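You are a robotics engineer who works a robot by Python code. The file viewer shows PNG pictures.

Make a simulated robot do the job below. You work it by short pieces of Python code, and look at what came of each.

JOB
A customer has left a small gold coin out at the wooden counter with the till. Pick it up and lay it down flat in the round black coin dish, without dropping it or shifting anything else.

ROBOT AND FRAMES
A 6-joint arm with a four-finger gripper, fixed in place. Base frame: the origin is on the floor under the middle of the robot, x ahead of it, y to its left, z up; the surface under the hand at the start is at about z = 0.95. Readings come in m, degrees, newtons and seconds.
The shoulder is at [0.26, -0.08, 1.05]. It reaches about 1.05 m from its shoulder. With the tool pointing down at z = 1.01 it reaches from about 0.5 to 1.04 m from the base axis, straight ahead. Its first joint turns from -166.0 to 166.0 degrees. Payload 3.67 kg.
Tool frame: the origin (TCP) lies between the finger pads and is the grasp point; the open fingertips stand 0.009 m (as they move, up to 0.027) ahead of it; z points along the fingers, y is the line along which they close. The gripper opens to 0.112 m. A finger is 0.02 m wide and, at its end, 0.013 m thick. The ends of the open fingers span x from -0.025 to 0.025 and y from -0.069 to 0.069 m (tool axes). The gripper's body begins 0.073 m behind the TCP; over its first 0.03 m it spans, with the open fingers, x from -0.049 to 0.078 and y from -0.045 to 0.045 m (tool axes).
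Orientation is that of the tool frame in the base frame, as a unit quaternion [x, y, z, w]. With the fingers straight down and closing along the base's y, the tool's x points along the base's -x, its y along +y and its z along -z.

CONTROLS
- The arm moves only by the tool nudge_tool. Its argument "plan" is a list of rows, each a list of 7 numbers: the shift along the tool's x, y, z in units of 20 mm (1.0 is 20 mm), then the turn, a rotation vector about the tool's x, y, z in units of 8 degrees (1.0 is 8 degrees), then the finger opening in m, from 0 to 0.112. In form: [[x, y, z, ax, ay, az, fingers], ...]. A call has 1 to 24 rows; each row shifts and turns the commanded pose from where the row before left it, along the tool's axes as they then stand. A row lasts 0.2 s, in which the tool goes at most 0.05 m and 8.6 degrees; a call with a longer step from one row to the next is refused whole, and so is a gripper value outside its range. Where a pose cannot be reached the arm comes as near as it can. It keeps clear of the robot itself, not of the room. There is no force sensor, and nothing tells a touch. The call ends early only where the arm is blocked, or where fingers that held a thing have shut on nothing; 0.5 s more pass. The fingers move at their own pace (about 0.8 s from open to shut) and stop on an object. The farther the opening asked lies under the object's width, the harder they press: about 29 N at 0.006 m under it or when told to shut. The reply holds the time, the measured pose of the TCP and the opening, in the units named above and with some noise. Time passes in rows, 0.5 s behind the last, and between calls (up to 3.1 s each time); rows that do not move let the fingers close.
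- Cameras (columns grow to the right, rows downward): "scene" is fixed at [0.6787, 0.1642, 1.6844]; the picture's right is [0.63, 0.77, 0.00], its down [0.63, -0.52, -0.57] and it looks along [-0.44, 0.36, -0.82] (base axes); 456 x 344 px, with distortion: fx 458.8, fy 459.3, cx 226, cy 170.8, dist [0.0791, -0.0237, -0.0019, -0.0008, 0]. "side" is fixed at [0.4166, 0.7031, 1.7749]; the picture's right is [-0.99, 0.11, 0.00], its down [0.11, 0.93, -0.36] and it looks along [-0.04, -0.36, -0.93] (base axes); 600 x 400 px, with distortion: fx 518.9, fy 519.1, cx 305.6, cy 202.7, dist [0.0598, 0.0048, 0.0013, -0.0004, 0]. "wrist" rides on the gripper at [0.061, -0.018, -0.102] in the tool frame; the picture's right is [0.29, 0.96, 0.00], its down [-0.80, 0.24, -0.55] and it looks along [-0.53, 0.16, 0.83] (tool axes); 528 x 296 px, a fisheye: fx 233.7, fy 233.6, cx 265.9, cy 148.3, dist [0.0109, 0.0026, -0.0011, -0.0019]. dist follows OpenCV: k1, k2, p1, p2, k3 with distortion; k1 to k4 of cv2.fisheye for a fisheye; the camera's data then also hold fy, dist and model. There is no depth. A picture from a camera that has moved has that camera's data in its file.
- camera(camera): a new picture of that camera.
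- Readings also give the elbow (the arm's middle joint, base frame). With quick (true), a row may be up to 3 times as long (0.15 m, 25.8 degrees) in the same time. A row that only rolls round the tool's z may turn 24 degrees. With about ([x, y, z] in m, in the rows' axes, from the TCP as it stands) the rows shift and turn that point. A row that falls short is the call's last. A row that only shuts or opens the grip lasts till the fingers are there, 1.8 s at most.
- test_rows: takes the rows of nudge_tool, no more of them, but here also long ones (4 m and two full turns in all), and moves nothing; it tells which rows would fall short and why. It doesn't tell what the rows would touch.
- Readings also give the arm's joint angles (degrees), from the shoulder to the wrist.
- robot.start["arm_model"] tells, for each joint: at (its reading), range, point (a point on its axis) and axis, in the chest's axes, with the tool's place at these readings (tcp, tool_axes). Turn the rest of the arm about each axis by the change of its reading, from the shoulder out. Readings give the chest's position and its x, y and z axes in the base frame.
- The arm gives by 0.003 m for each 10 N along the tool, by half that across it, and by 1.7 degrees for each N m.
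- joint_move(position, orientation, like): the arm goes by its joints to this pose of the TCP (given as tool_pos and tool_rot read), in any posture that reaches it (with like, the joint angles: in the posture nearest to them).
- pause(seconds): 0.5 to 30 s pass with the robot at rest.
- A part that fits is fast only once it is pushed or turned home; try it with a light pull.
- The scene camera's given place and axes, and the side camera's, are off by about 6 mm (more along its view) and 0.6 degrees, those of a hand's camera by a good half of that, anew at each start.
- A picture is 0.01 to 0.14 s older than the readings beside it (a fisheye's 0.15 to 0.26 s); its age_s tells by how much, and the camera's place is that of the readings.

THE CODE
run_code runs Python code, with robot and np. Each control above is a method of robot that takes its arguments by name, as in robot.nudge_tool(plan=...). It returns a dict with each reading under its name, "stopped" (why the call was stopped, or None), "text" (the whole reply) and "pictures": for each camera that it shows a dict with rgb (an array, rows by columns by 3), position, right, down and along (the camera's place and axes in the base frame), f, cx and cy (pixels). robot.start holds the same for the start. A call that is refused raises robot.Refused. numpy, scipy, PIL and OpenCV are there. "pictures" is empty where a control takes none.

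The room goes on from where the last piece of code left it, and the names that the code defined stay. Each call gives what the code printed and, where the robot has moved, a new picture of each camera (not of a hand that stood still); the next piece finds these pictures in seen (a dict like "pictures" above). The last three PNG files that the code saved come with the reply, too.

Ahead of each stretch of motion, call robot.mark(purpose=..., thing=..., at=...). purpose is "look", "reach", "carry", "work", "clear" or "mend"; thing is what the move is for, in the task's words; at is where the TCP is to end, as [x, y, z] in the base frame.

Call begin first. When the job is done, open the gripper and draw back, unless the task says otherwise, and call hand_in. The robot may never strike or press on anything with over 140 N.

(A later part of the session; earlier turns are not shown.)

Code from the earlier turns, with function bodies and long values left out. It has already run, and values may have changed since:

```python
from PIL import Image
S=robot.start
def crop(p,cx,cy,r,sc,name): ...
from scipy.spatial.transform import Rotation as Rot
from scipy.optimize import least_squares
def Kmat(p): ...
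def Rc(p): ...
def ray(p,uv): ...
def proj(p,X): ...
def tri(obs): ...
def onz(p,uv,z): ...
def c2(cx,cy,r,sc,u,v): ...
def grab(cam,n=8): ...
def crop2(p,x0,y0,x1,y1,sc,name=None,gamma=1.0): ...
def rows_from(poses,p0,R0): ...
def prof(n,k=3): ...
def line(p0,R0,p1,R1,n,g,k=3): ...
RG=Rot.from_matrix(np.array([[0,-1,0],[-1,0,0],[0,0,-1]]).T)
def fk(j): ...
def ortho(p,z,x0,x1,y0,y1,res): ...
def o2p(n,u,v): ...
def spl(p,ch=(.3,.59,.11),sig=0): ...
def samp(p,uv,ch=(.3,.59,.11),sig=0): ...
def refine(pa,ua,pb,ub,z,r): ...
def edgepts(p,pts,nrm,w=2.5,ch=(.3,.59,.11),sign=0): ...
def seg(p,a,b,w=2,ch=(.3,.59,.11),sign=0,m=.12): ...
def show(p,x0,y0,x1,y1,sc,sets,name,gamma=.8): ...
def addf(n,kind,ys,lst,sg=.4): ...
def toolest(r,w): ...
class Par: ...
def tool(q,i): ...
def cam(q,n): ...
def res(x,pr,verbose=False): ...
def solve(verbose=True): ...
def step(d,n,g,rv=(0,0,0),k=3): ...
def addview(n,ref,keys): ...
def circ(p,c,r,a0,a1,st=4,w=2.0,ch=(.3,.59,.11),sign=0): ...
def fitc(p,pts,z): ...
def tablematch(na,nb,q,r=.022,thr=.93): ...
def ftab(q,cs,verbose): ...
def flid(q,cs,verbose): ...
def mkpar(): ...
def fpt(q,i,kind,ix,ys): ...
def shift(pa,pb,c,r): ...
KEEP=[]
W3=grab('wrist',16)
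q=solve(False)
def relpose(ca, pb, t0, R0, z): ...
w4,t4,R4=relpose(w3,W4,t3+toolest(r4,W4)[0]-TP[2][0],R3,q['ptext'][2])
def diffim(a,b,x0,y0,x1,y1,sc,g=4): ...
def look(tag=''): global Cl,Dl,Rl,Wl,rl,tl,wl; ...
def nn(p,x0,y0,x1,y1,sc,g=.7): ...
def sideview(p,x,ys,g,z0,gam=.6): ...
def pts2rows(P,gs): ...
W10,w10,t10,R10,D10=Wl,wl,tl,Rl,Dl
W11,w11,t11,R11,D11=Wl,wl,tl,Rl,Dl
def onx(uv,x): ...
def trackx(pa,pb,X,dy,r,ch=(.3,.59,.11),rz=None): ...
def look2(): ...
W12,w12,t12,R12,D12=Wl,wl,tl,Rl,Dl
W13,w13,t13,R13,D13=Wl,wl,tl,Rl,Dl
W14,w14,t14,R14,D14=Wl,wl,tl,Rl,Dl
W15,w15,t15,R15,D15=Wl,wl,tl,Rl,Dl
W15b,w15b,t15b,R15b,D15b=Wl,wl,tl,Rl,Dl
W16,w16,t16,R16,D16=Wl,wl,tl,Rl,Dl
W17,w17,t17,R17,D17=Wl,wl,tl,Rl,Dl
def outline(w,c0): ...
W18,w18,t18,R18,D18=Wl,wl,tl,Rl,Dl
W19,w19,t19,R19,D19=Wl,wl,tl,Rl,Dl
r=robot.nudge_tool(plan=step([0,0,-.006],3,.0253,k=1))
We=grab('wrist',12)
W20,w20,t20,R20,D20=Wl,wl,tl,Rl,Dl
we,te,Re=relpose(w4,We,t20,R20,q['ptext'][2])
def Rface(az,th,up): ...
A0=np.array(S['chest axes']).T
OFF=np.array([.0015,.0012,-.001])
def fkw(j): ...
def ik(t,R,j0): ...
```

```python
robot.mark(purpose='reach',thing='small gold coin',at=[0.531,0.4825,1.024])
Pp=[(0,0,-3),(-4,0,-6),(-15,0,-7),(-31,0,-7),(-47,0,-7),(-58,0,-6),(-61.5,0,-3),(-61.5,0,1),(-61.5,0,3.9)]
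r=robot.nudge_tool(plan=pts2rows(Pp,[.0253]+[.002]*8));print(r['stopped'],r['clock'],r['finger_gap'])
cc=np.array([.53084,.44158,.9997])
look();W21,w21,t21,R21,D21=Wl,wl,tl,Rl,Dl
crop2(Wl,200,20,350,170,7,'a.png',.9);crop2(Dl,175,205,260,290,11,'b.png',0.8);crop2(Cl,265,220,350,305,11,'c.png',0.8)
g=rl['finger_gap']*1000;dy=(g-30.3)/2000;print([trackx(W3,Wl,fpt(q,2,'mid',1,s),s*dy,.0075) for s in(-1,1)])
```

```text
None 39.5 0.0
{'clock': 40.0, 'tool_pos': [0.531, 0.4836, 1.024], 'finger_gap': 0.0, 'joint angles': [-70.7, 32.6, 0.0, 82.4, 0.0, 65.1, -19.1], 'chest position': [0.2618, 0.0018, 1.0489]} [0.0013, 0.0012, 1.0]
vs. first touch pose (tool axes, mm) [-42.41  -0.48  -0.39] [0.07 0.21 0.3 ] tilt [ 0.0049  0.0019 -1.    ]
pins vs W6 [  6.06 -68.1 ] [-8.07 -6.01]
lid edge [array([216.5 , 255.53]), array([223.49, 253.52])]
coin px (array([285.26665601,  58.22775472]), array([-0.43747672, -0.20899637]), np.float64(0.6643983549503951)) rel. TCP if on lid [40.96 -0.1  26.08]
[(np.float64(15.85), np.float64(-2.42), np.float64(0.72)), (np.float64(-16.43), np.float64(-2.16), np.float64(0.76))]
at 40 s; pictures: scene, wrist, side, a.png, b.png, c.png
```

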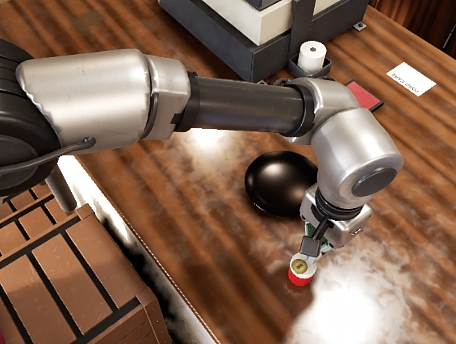

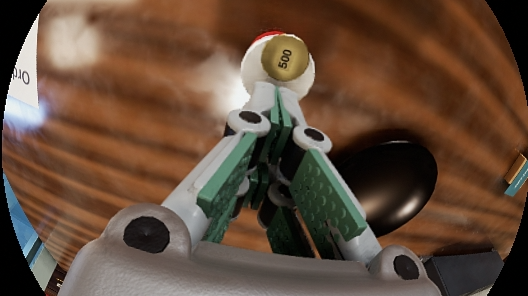

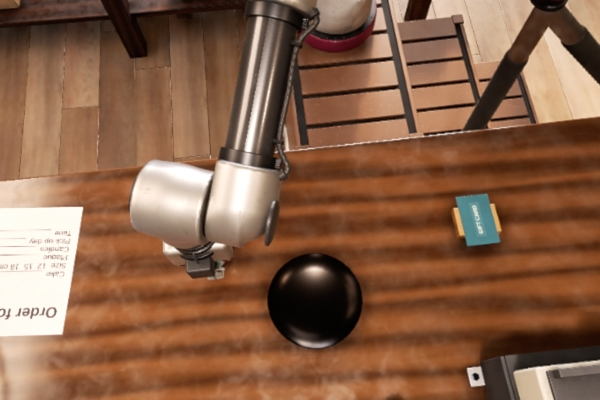

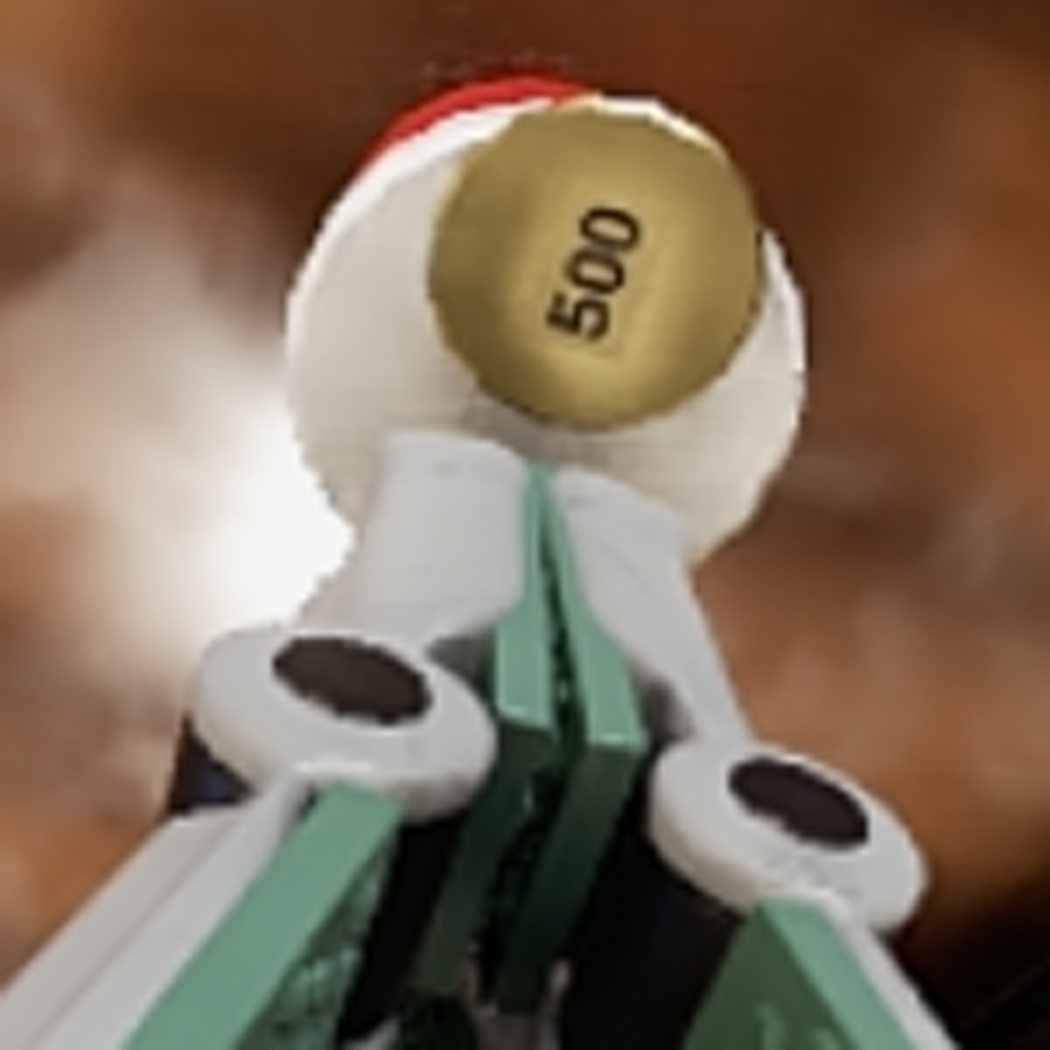

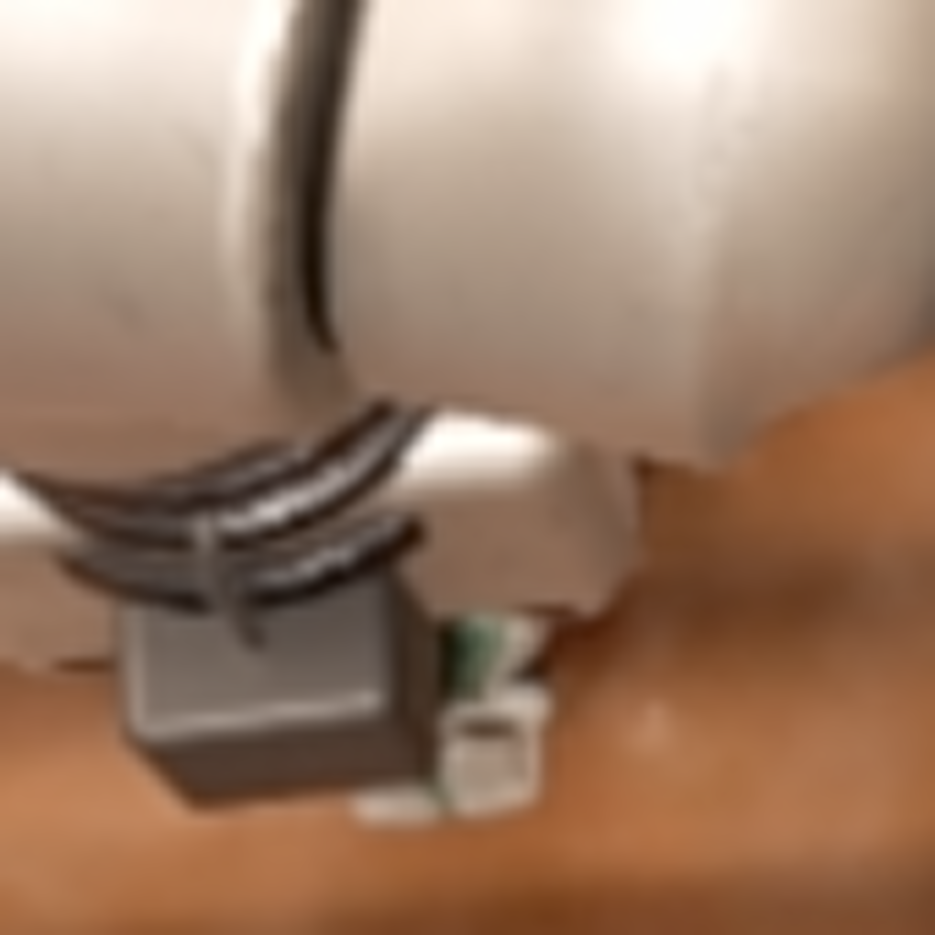

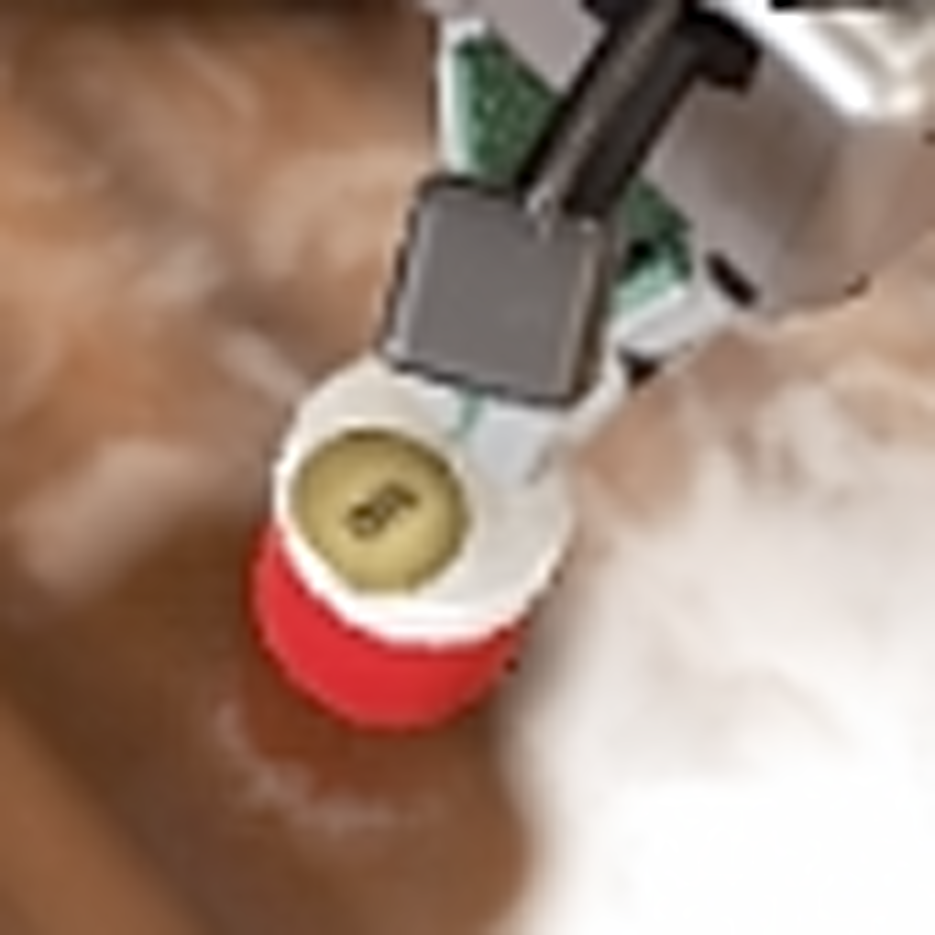

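```python
def measure(w,c0,l0,name='a.png',box=(225,5,335,115)):
    ce=circ(w,c0,.013,-30,215,4,w=2.5,ch=(0,0,1),sign=1);a=fitc(w,ce,.9994)
    le=np.vstack([circ(w,l0,.0208,-15,30,3,w=3,ch=(0,0,1),sign=-1),circ(w,l0,.0208,140,215,3,w=3,ch=(0,0,1),sign=-1)]);b=fitc(w,le,.9974)
    print('coin',a,'lid',b,'offset',(a[0]-b[0])[:2]);show(w,*box,9,[ce,le],name,.9);return np.r_[a[0][:2]/1000,.9994],np.r_[b[0][:2]/1000,.9974]
c21,l21=measure(w21,np.array([.531,.4416,.9994]),np.array([.5313,.451,.9974]))
print(R21.inv().apply(c21-t21)*1000,R21.inv().apply(l21-t21)*1000)
Image.fromarray(np.hstack([sideview(W21,.0247,-1,0,.0244),sideview(W21,.0247,1,0,.0244)])).resize((1760,600)).save('b.png')
```

```text
coin (array([531.21054569, 441.68573341,  12.93799152]), np.float64(0.22535568046173365)) lid (array([532.2471843 , 451.02148974,  20.75894246]), np.float64(0.49583080833526716)) offset [-1.03663861 -9.33575632]
[40.81892936 -0.21488234 26.37435166] [31.46928135 -1.21644444 28.32676588]
at 40 s; pictures: a.png, b.png
```

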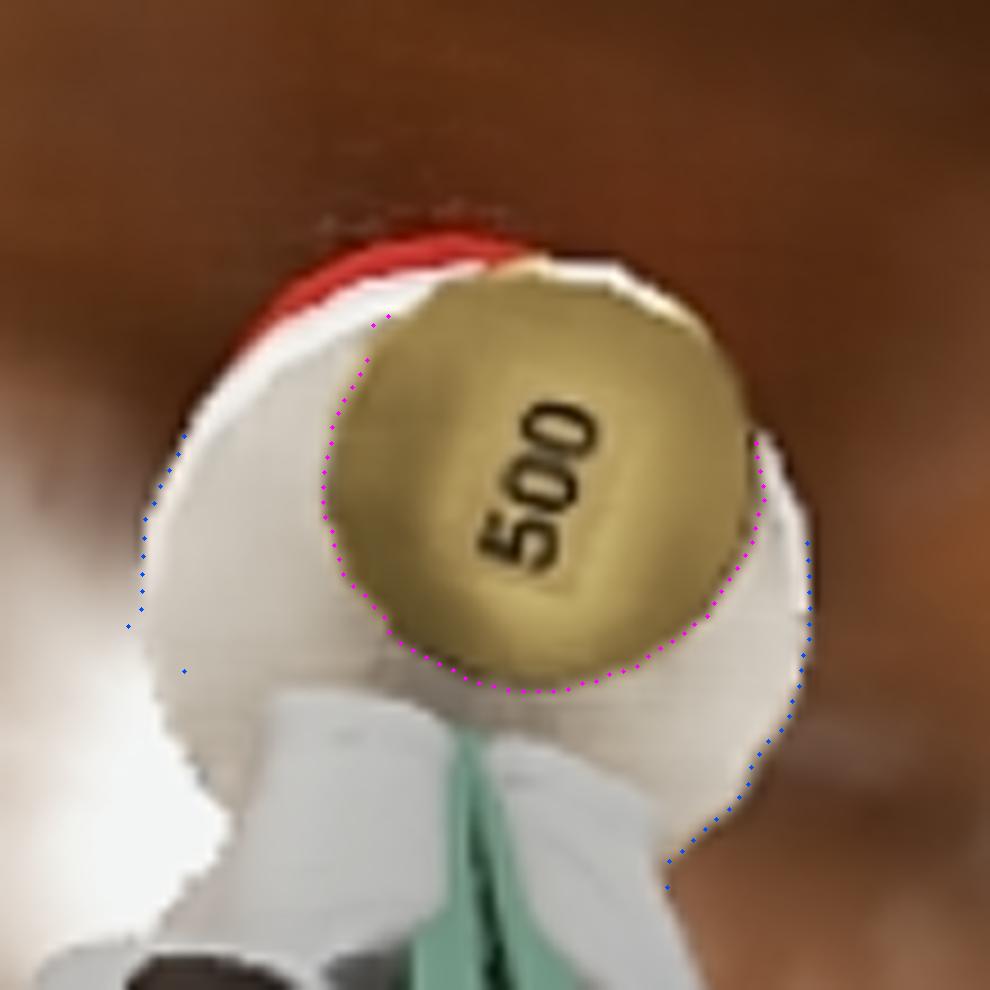

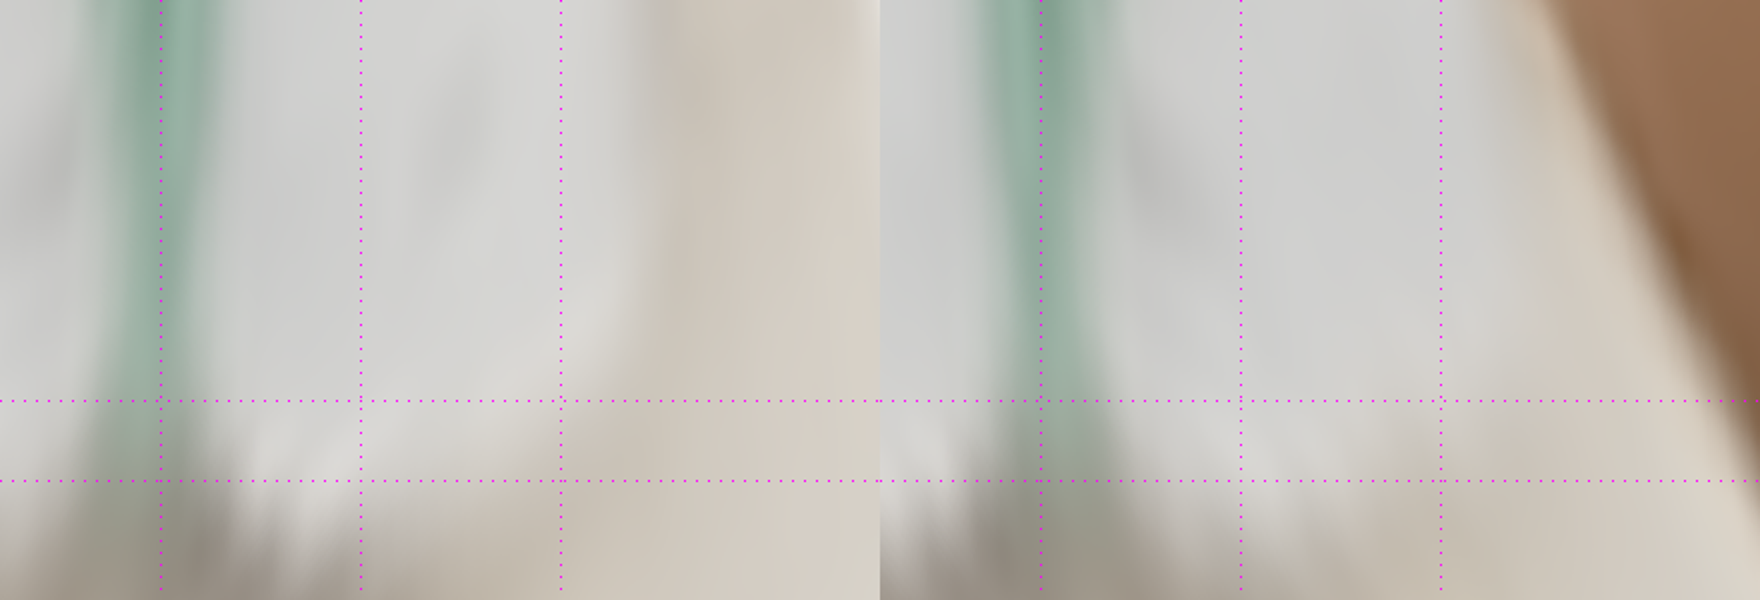

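```python
robot.mark(purpose='work',thing='small gold coin',at=[0.531,0.4735,1.0235])
r=robot.nudge_tool(plan=pts2rows([(.6,0,1.2),(1.6,0,2.2)],[.002]*2));print(r['stopped'],r['clock'])
look();W22,w22,t22,R22=Wl,wl,tl,Rl
c22,l22=measure(wl,c21,l21);print(Rl.inv().apply(c22-tl)*1000,'level',(Rl.apply([.02,0,.0244])+tl)[2]*1000)
```

```text
None 40.7
{'clock': 41.2, 'tool_pos': [0.5318, 0.4812, 1.0222], 'finger_gap': 0.0, 'joint angles': [-70.6, 32.6, 0.0, 82.8, 0.0, 64.7, -19.2], 'chest position': [0.2617, 0.0017, 1.0489]} [0.0013, 0.0012, 1.0]
vs. first touch pose (tool axes, mm) [-41.12  -0.96   1.58] [0.11 0.23 0.3 ] tilt [ 0.0053  0.0011 -1.    ]
pins vs W6 [  5.77 -65.83] [-7.91 -5.57]
lid edge [array([216.42, 255.94]), array([223.15, 252.17])]
coin px (array([286.43494302,  60.74404308]), array([ 0.30950146, -0.94924224]), np.float64(0.6569038888966425)) rel. TCP if on lid [40.19  0.64 24.11]
coin (array([530.97573247, 441.1727572 ,  12.8740373 ]), np.float64(0.4287276702465243)) lid (array([532.21361377, 450.34746199,  20.72394965]), np.float64(0.4815703074035858)) offset [-1.2378813  -9.17470479]
[40.0511896   0.51485332 24.41209206] level 999.3061109403039
at 41 s; pictures: scene, wrist, side, a.png
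```

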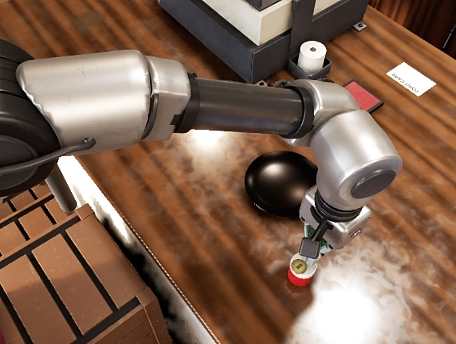

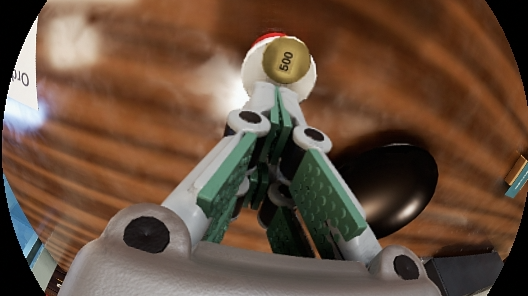

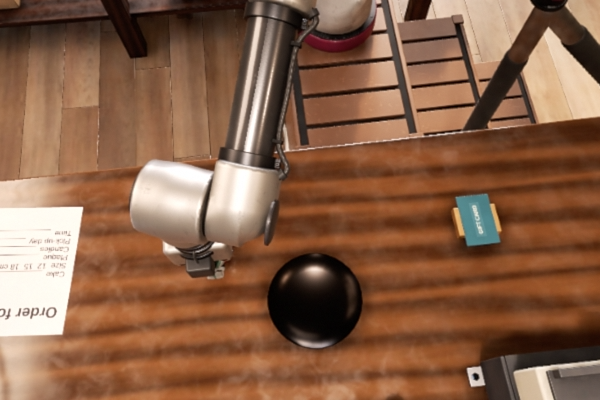

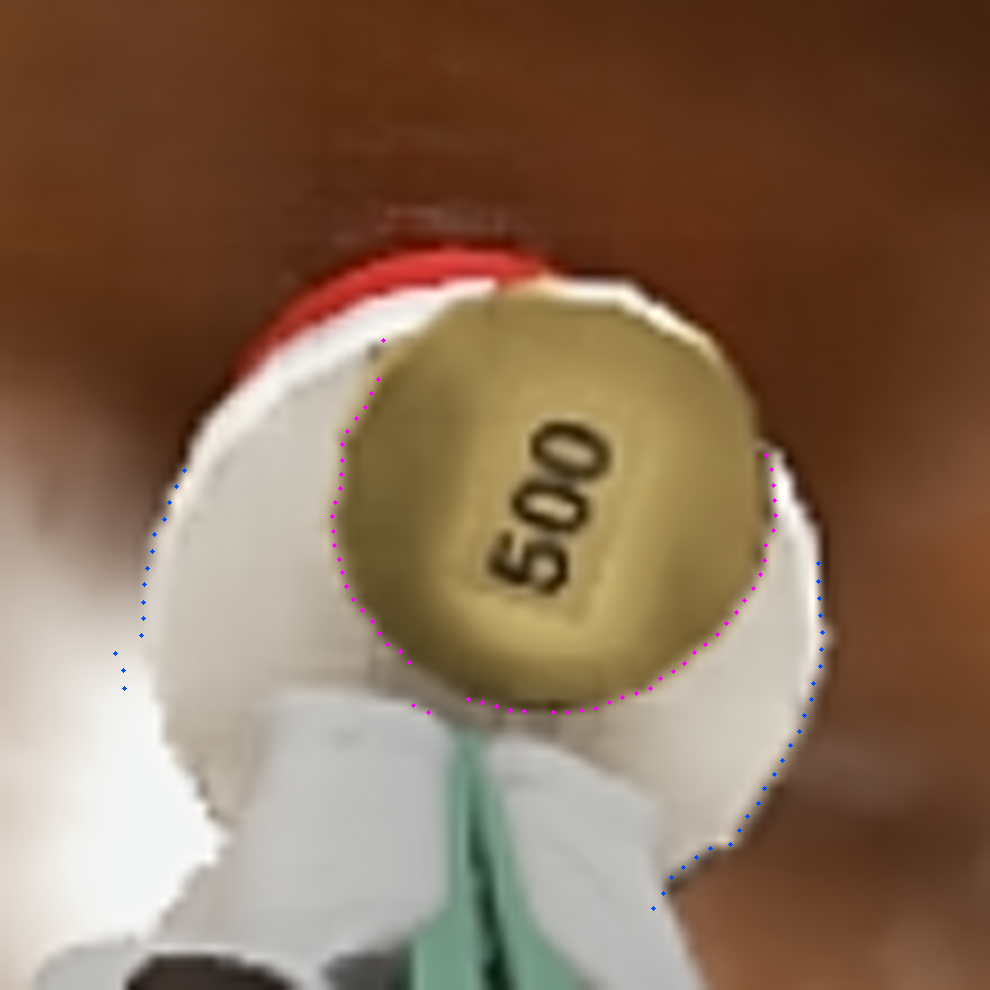

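```python
Cs=[];ids=[]
for p in KEEP:
    if p['rgb'].shape[1]==456 and 'all' in p and id(p['all']) not in ids: ids.append(id(p['all']));Cs.append(p)
C21,C22=Cs[-2:]
def scn(a,b): print('scene: coin',shift(a,b,(299,266),4),'lid rim',shift(a,b,(302,277),4),'foot',shift(a,b,(297,284),3))
scn(C21,C22)
for w in(w21,w22):
    l=onz(w,circ(w,[.5315,.451,.9497],.0195,280,325,2,w=2,ch=(1,-1.5,0),sign=-1),.9497);print(np.mean(np.linalg.norm(l[:,:2]-[.5315,.451],axis=1))*1000)
print(refine(w21,np.array([285.2,58.3]),w22,proj(w22,onz(w21,np.array([285.2,58.3]),.9996)),.9996,.007))
Image.fromarray(diffim(C21,C22,275,240,330,295,14,3)).save('a.png')
```

```text
scene: coin [-0.28  0.07] lid rim [-0.4   0.12] foot [-0.26  0.06]
20.38180134703455
20.63328868928605
(array([286.36235979,  60.76837669]), array([ 0.74658303, -0.78442825]), np.float64(0.9847575672559399))
at 41 s; pictures: a.png
```

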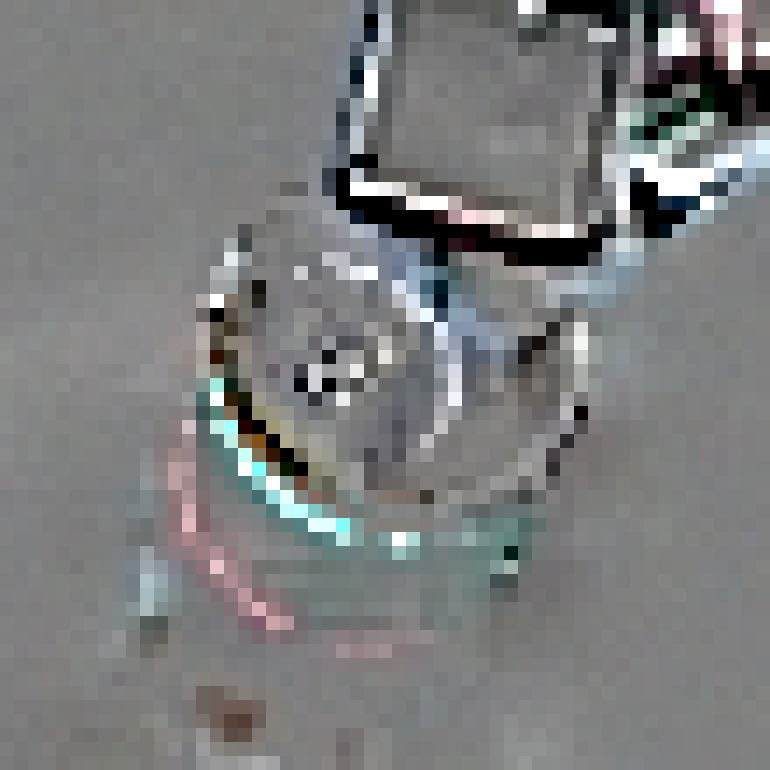

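```python
r=robot.nudge_tool(plan=pts2rows([(0,0,-.7),(1.3,.2,-.7),(2.6,.4,-.7),(3.9,.4,-.7),(5.2,.4,-.7)],[.002]*5));print(r['stopped'],r['clock'])
look();W23,w23,t23,R23,C23=Wl,wl,tl,Rl,Cl
def coin_at(w,guess):
    u=refine(w21,proj(w21,c21),w,proj(w,guess),.9994,.007);print(u);return onz(w,u[0],.9994)
c23=coin_at(wl,np.r_[(tl+Rl.apply([.038,0,.025]))[:2],.9994])
_,l23=measure(wl,c23,l22);print(c23,Rl.inv().apply(c23-tl)*1000,'level',(Rl.apply([.02,0,.0244])+tl)[2]*1000);scn(C22,C23)
```

```text
None 42.5
{'clock': 43.0, 'tool_pos': [0.5301, 0.4771, 1.0224], 'finger_gap': 0.0, 'joint angles': [-70.6, 31.9, 0.0, 84.0, 0.0, 64.3, -19.2], 'chest position': [0.2618, 0.0017, 1.0489]} [0.0013, 0.0012, 1.0]
vs. first touch pose (tool axes, mm) [-36.2    0.46   1.06] [0.06 0.27 0.27] tilt [ 0.006   0.0021 -1.    ]
pins vs W6 [-11.57  -2.51] [-7.99 -5.51]
lid edge [array([215.71, 256.16]), array([223.44, 255.37])]
coin px (array([280.90732402,  70.18019573]), array([0.29676806, 0.99552932]), np.float64(0.6410278333767436)) rel. TCP if on lid [34.22 -0.41 24.64]
(array([282.7096577 ,  63.29482675]), array([-1.13142696, -0.51565966]), np.float64(0.9759832056517218))
coin (array([530.77003461, 438.22611065,  12.90378574]), np.float64(0.3737566654352523)) lid (array([531.94561092, 450.70059097,  21.02205002]), np.float64(0.42626921890487246)) offset [ -1.17557632 -12.47448032]
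[0.53075043 0.43819017 0.9994    ] [38.08609003 -0.66286946 24.96132835] level 999.8542910666749
scene: coin [-1.35  0.92] lid rim [0.42 0.3 ] foot [-0.21  0.11]
at 43 s; pictures: scene, wrist, side, a.png
```

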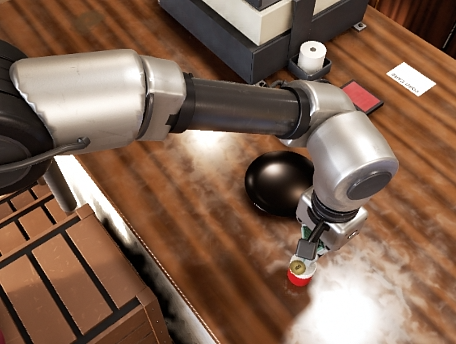

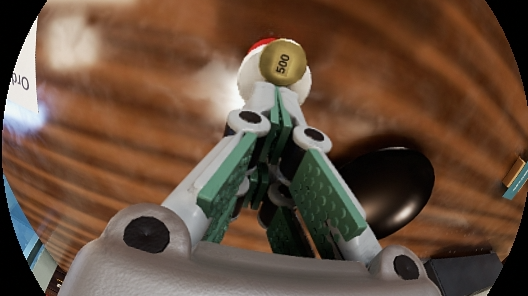

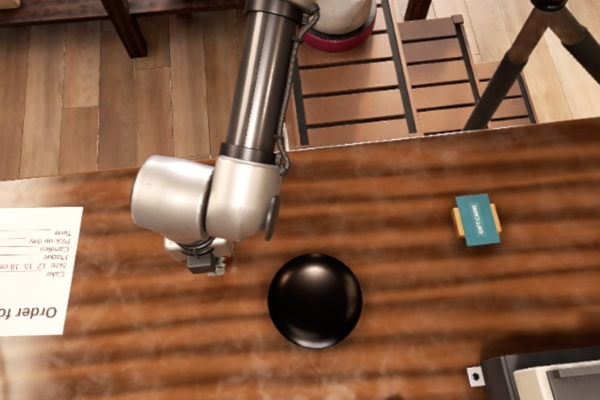

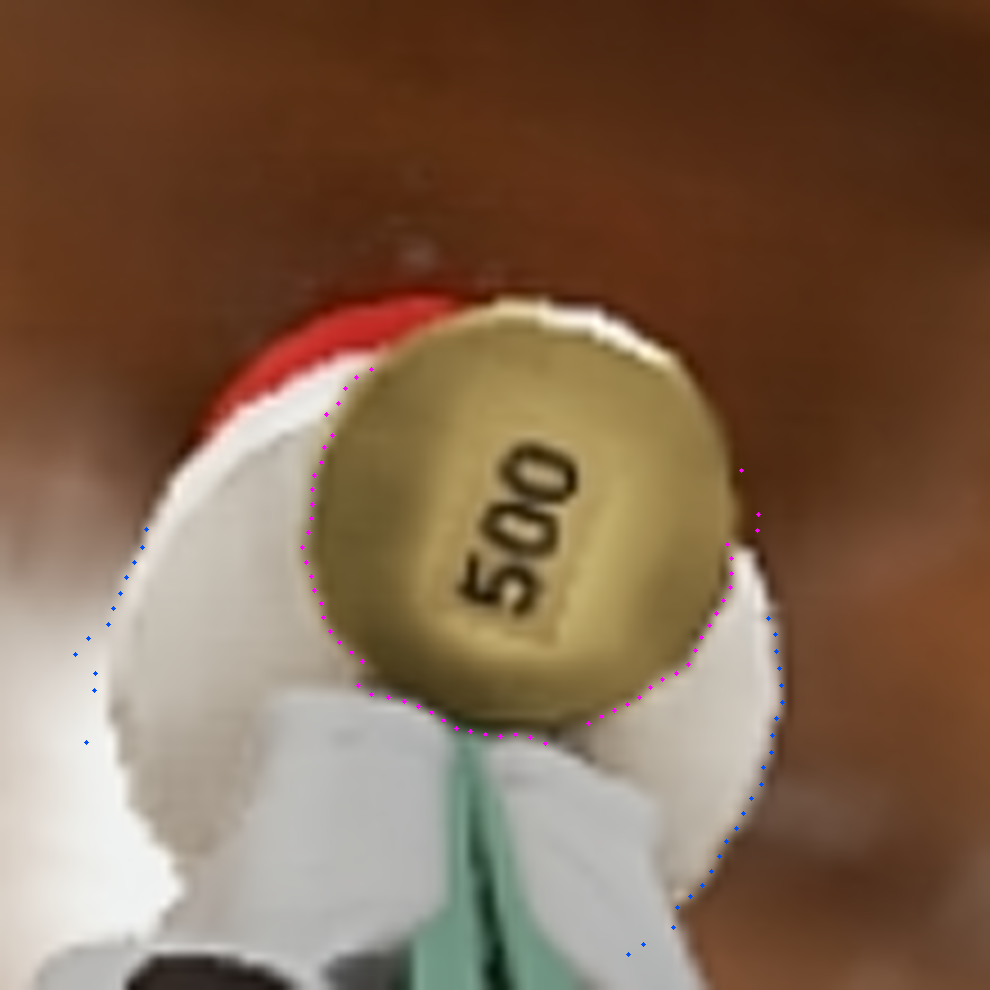

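```python
r=robot.nudge_tool(plan=pts2rows([(1.1,0,0),(2.2,0,0),(3.3,0,0)],[.002]*3));print(r['stopped'],r['clock'])
look();W24,w24,t24,R24,C24,r24=Wl,wl,tl,Rl,Cl,rl
c24=coin_at(wl,np.r_[(tl+Rl.apply([.038,0,.025]))[:2],.9994])
_,l24=measure(wl,c24,l22);print(c24,Rl.inv().apply(c24-tl)*1000,'level',(Rl.apply([.02,0,.0244])+tl)[2]*1000);scn(C23,C24)
crop2(Cl,270,235,330,295,14,'b.png',0.9);print(t24,R24.as_quat())
```

```text
None 43.8
{'clock': 44.3, 'tool_pos': [0.5304, 0.4742, 1.0231], 'finger_gap': 0.0, 'joint angles': [-70.5, 31.5, 0.0, 84.7, 0.0, 64.0, -19.3], 'chest position': [0.2617, 0.0017, 1.0489]} [0.0013, 0.0011, 1.0]
vs. first touch pose (tool axes, mm) [-33.24   0.92   1.44] [0.07 0.29 0.23] tilt [ 0.0064  0.002  -1.    ]
pins vs W6 [-12.89   0.93] [-7.95 -5.79]
lid edge [array([217.24, 254.5 ]), array([225.48, 253.57])]
coin px (array([280.99471338,  70.57298126]), array([ 2.83957363, -3.60026042]), np.float64(0.6509223141899019)) rel. TCP if on lid [34.1  -0.35 24.28]
(array([282.82398379,  63.73822543]), array([-1.06910625, -0.2172565 ]), np.float64(0.977361322404951))
coin (array([530.19401503, 435.35846988,  12.85291708]), np.float64(0.39430737717113346)) lid (array([532.02220365, 448.9877735 ,  21.5891778 ]), np.float64(0.7753233846616256)) offset [ -1.82818862 -13.62930362]
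[0.53022986 0.43536248 0.9994    ] [37.94188633 -0.57700859 24.60649574] level 999.4933879414059
scene: coin [-1.57  0.77] lid rim [-1.14  0.63] foot [-1.75  0.42]
[0.52981344 0.47346167 1.0237655 ] [ 0.70605966 -0.70814451  0.00155011  0.00295017]
at 44 s; pictures: scene, wrist, side, a.png, b.png
```

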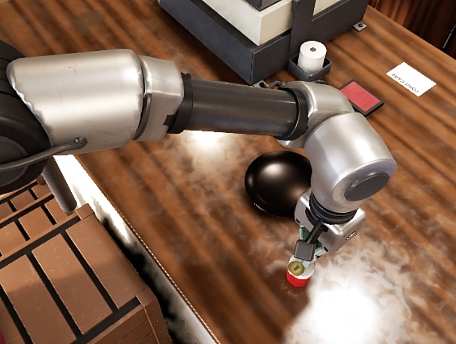

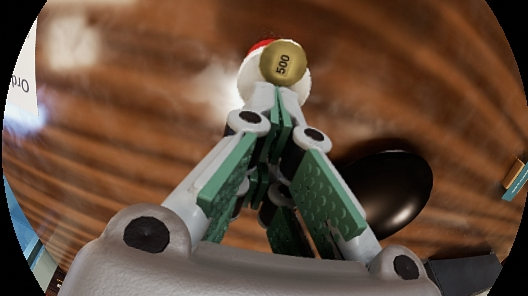

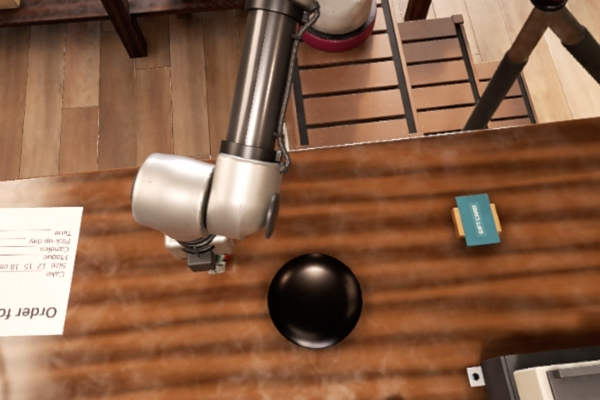

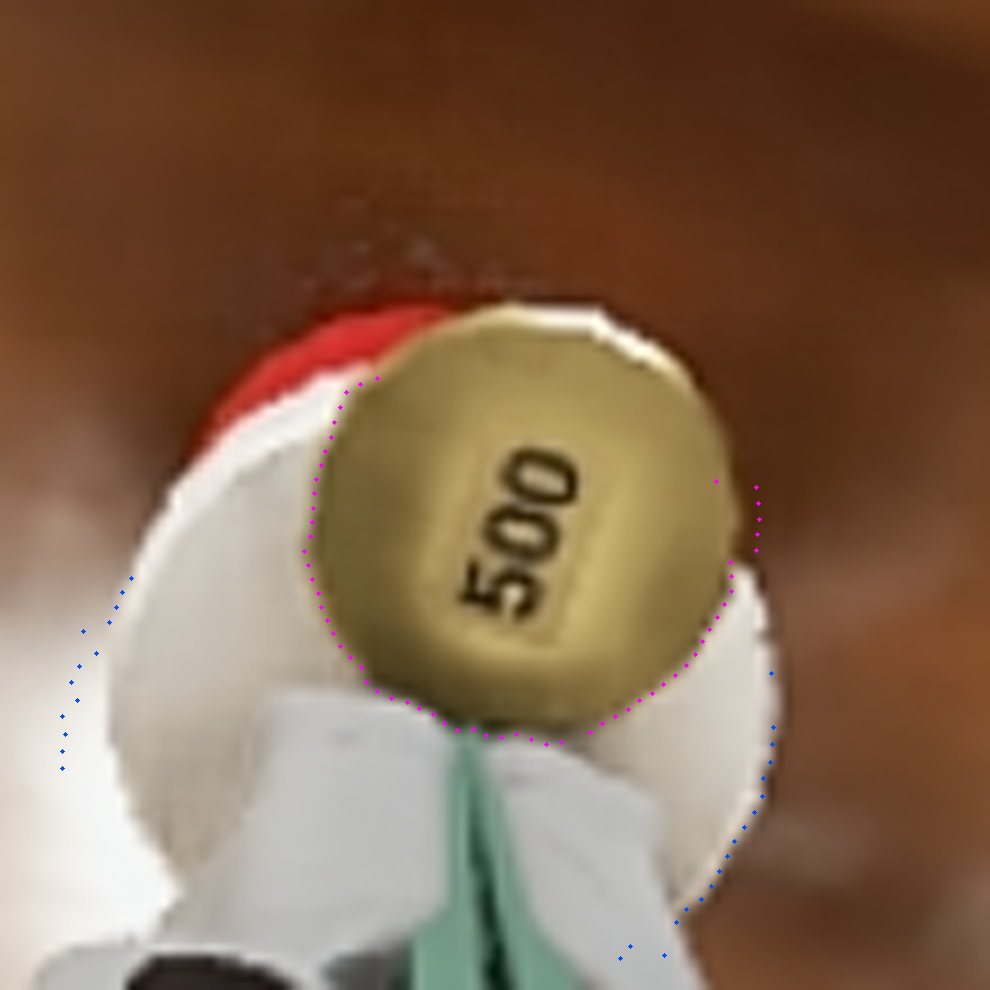

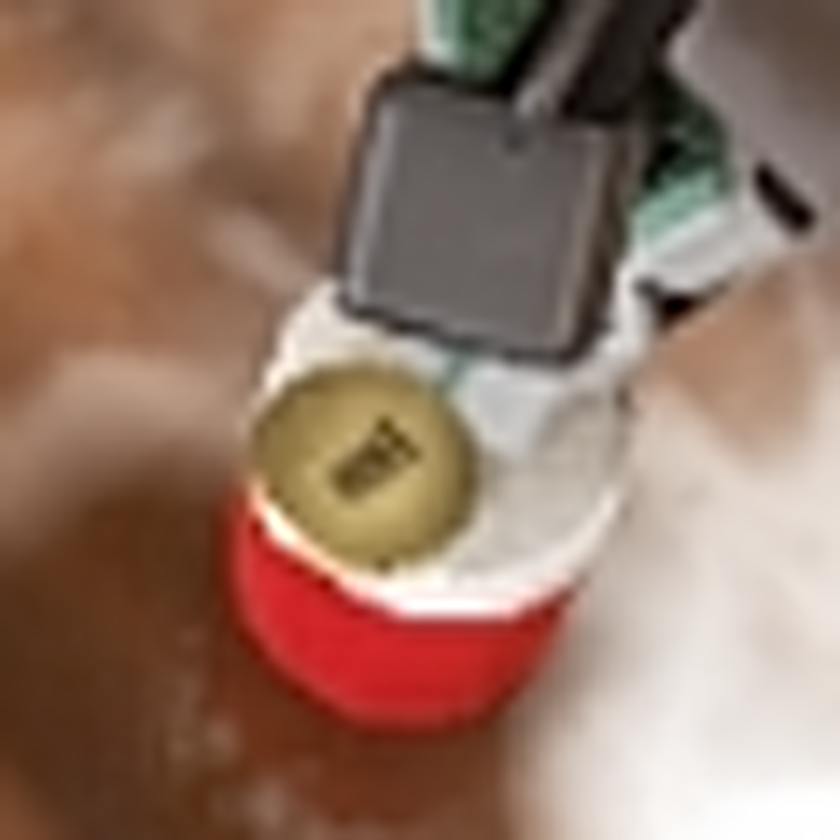

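```python
def lid_at(w,l0):
    L=np.array(l0)
    for _ in range(2):
        le=np.vstack([circ(w,L,.0208,-25,0,3,w=3,ch=(0,0,1),sign=-1),circ(w,L,.0208,5,45,3,w=3,ch=(0,0,1),sign=1),circ(w,L,.0208,150,215,3,w=4,ch=(0,0,1),sign=-1)])
        X=onz(w,le,.9974)[:,:2];L[:2]=least_squares(lambda v:np.linalg.norm(X-v,axis=1)-.0207,L[:2],loss='cauchy',f_scale=.0002,x_scale=.001).x
    return L,le
for w,c,l in((w21,c21,l21),(w23,c23,l22),(w24,c24,l22+[-.0006,-.0024,0])): L,_=lid_at(w,l);print(L,(c-L)*1000)
l24=L
r=robot.nudge_tool(plan=pts2rows([(0,0,-.85),(1.1,0,-.9),(2.2,0,-.95),(3.3,0,-1.0)],[.002]*4));print(r['stopped'],r['clock'])
look();W25,w25,t25,R25,C25,r25=Wl,wl,tl,Rl,Cl,rl
c25=coin_at(wl,np.r_[(tl+Rl.apply([.038,0,.025]))[:2],.9994])
l25,le=lid_at(wl,l24);print(c25,l25,(c25-l25)*1000,Rl.inv().apply(c25-tl)*1000,'level',(Rl.apply([.02,0,.0244])+tl)[2]*1000);scn(C24,C25)
a=np.radians(np.arange(0,360,6));show(Wl,225,5,335,115,9,[le,proj(wl,l25+.0207*np.c_[np.cos(a),np.sin(a),0*a]),proj(wl,c25)],'a.png',.9)
```

```text
[0.53224075 0.45079556 0.9974    ] [-1.03020681 -9.10983147  2.        ]
[0.53180747 0.44996015 0.9974    ] [ -1.05704462 -11.76998243   2.        ]
[0.53121084 0.44784643 0.9974    ] [ -0.98097835 -12.48395032   2.        ]
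None 45.5
{'clock': 46.0, 'tool_pos': [0.5307, 0.4692, 1.0215], 'finger_gap': 0.0, 'joint angles': [-70.3, 31.2, 0.0, 85.2, 0.0, 63.8, -19.5], 'chest position': [0.2618, 0.0017, 1.0489]} [0.0013, 0.0012, 1.0]
vs. first touch pose (tool axes, mm) [-29.8   -0.41   0.98] [-0.    0.21  0.22] tilt [ 0.005   0.0032 -1.    ]
pins vs W6 [ -7.18 -14.79] [-7.93 -5.89]
lid edge [array([216.29, 256.73]), array([224.57, 253.1 ])]
coin px (array([277.94111751,  87.54868982]), array([-0.53564041,  7.18203005]), np.float64(0.6939667009204588)) rel. TCP if on lid [24.27  1.17 24.65]
(array([284.33038625,  63.78122619]), array([ 0.49735918, -0.00677657]), np.float64(0.969015959944742))
[0.53071344 0.43181114 0.9994    ] [0.53138224 0.44752196 0.9974    ] [ -0.66880226 -15.71081784   2.        ] [38.08510392  0.25076203 25.01830619] level 999.9264430390136
scene: coin [-1.36  1.65] lid rim [0.2  0.24] foot [1.68 0.28]
at 46 s; pictures: scene, wrist, side, a.png
```

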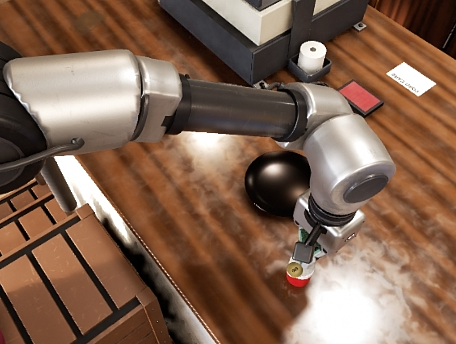

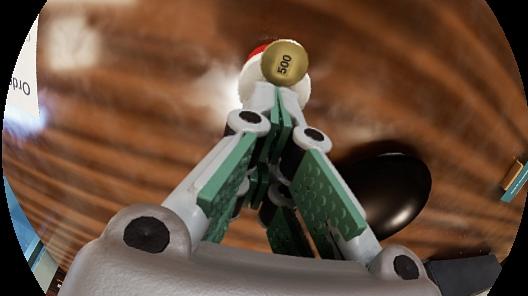

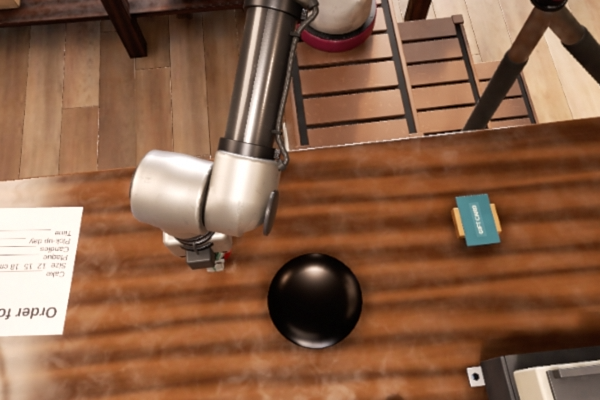

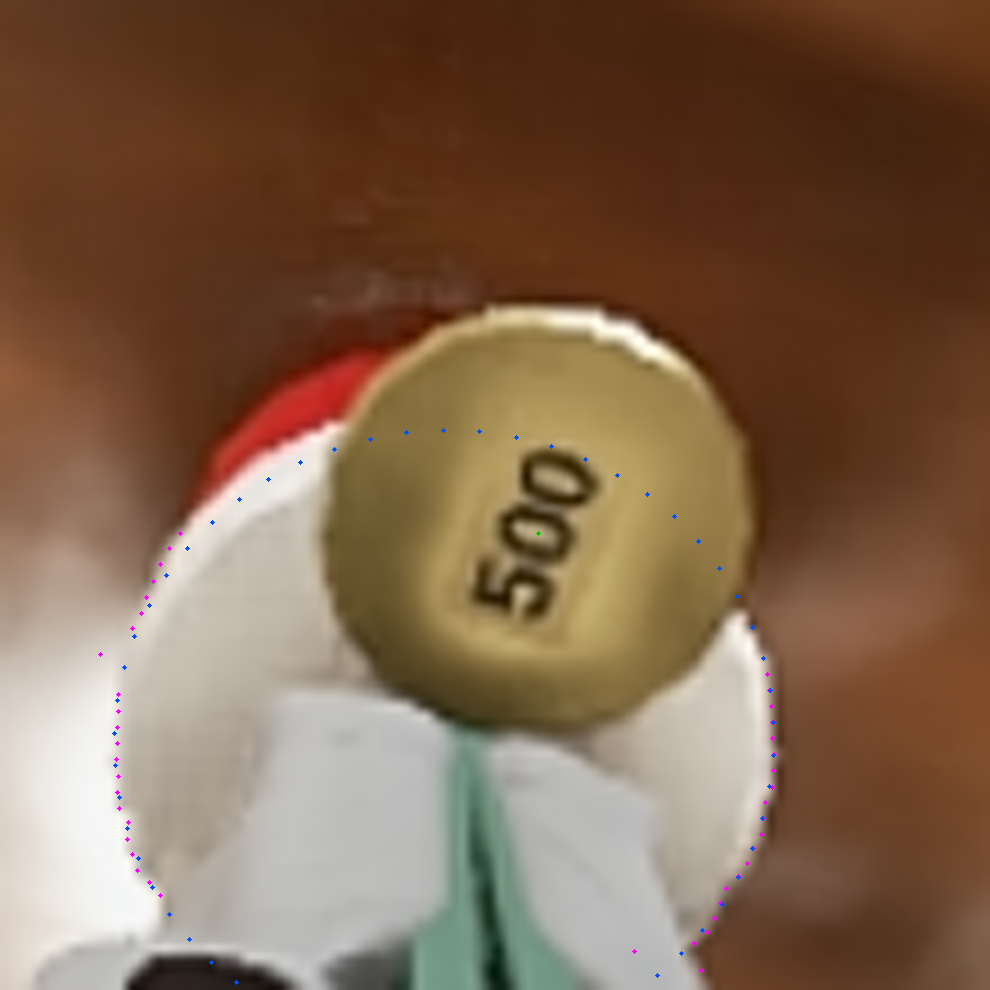

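```python
from scipy.interpolate import PchipInterpolator
QT=np.array([.015,0,.0265])
cR=RG*Rot.from_rotvec([np.radians(.15),0,0]);cp=t25.copy()
Rb=Rface(90,12,1)
Q0=cp+cR.apply(QT)
kn=[0,1,2,3,6,10,14,17,19,20]
Qk=np.array([Q0,Q0+[0,.0015,.003],Q0+[0,.003,.012],Q0+[0,.003,.028],[.5307,.447,1.052],[.5307,.422,1.055],[.5307,.400,1.040],[.5307,.396,1.018],[.5307,.401,1.0065],[.5307,.403,1.004]])
Qs=PchipInterpolator(kn,Qk)(np.arange(1,21))
ss=np.r_[0,0,prof(16),1,1];rv=(cR.inv()*Rb).as_rotvec()
poses=[]
for i,(Q,s) in enumerate(zip(Qs,ss)):
    R=cR*Rot.from_rotvec(rv*s);poses.append((Q-R.apply(QT),R,.002 if i<4 else .018))
fing=np.array([(x,y,z) for x in(-.027,0,.027) for y in(-.023,0,.023) for z in(.028,0)]+[(x,y,-.022) for x in(-.028,0,.028) for y in(-.033,.033)])
body=np.array([(x,y,z) for x in(-.055,.085) for y in(-.047,.047) for z in(-.073,-.13,-.2)])
for t,R,g in poses:
    f=t+R.apply(fing);b=t+R.apply(body)
    d=np.hypot(np.maximum(0,np.minimum(np.linalg.norm(f[:,:2]-c25[:2],axis=1)-.013,np.linalg.norm(f[:,:2]-l25[:2],axis=1)-.021)),np.maximum(0,f[:,2]-.9995)).min()
    print(t.round(3),round(d*1000,1),b[:,2].min().round(3))
rows=rows_from(poses,cp,cR);print(np.abs(np.array(rows)).max(0));tr=robot.test_rows(plan=rows)['text'];print(tr)
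if 'every row' in tr:
    robot.mark(purpose='reach',thing='small gold coin',at=[0.5457,0.399,1.005])
    r=robot.nudge_tool(plan=rows);print(r['text']);cp,cR=poses[-1][:2]
    r26=robot.pause(seconds=.5);W26=grab('wrist',20);C26=grab('scene',6);D26=grab('side',6);print(toolest(r26,W26),cp)
    crop2(W26,190,30,370,190,6,'a.png',.8);crop2(D26,180,190,260,270,12,'b.png',0.8);crop2(C26,255,230,335,310,12,'c.png',0.8)
```

```text
[0.531 0.472 1.027] 0.0 1.1
[0.531 0.473 1.036] 8.7 1.109
[0.532 0.472 1.053] 24.0 1.122
[0.534 0.469 1.065] 33.9 1.128
[0.537 0.462 1.075] 40.9 1.128
[0.54  0.454 1.08 ] 43.2 1.122
[0.543 0.446 1.081] 42.1 1.112
[0.545 0.436 1.081] 40.9 1.102
[0.547 0.426 1.08 ] 40.1 1.091
[0.548 0.416 1.079] 39.9 1.081
[0.549 0.406 1.076] 39.2 1.069
[0.55  0.397 1.07 ] 38.0 1.056
[0.55  0.388 1.062] 36.6 1.042
[0.55  0.381 1.055] 34.7 1.03
[0.549 0.377 1.045] 31.9 1.017
[0.547 0.373 1.034] 29.6 1.004
[0.546 0.371 1.025] 28.6 0.994
[0.546 0.372 1.017] 24.5 0.986
[0.546 0.375 1.012] 19.9 0.981
[0.546 0.377 1.01 ] 17.4 0.979
[0.38623491 0.5623054  0.81765141 0.53995995 0.5382171  0.66642455
 0.018     ]
every row is in reach
clock: 50.4
tool_pos: [0.5461, 0.3754, 1.0086]
tool_rot: [0.0, 0.776, 0.631, 0.0]
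finger_gap: 0.0179
joint angles: [-33.5, 26.7, 0.0, 129.1, 116.6, 65.9, -68.1]
elbow: [0.4484, 0.0466, 1.4116]
joints allow a turn about the tool's z of: [240.0, -100.0]
chest position: [0.2603, 0.0014, 1.0488]
chest axes: [[1.0, 0.0, -0.0014], [0.0, 1.0, -0.0004], [0.0014, 0.0004, 1.0]]
(array([0.54516822, 0.37639223, 1.00937776]), Rotation.from_matrix(array([[-9.99999142e-01, -1.19052691e-03,  5.47057992e-04],
                            [ 2.92986273e-04,  2.03770259e-01,  9.79018690e-01],
                            [-1.27702224e-03,  9.79018010e-01, -2.03769735e-01]])), array([[0.5461    , 0.3756    , 1.0088    ],
       [0.54471087, 0.37634936, 1.00884282],
       [0.54469378, 0.37722732, 1.01049045]])) [0.5457     0.37707909 1.00950966]
at 51 s; pictures: scene, wrist, side, a.png, b.png, c.png
```

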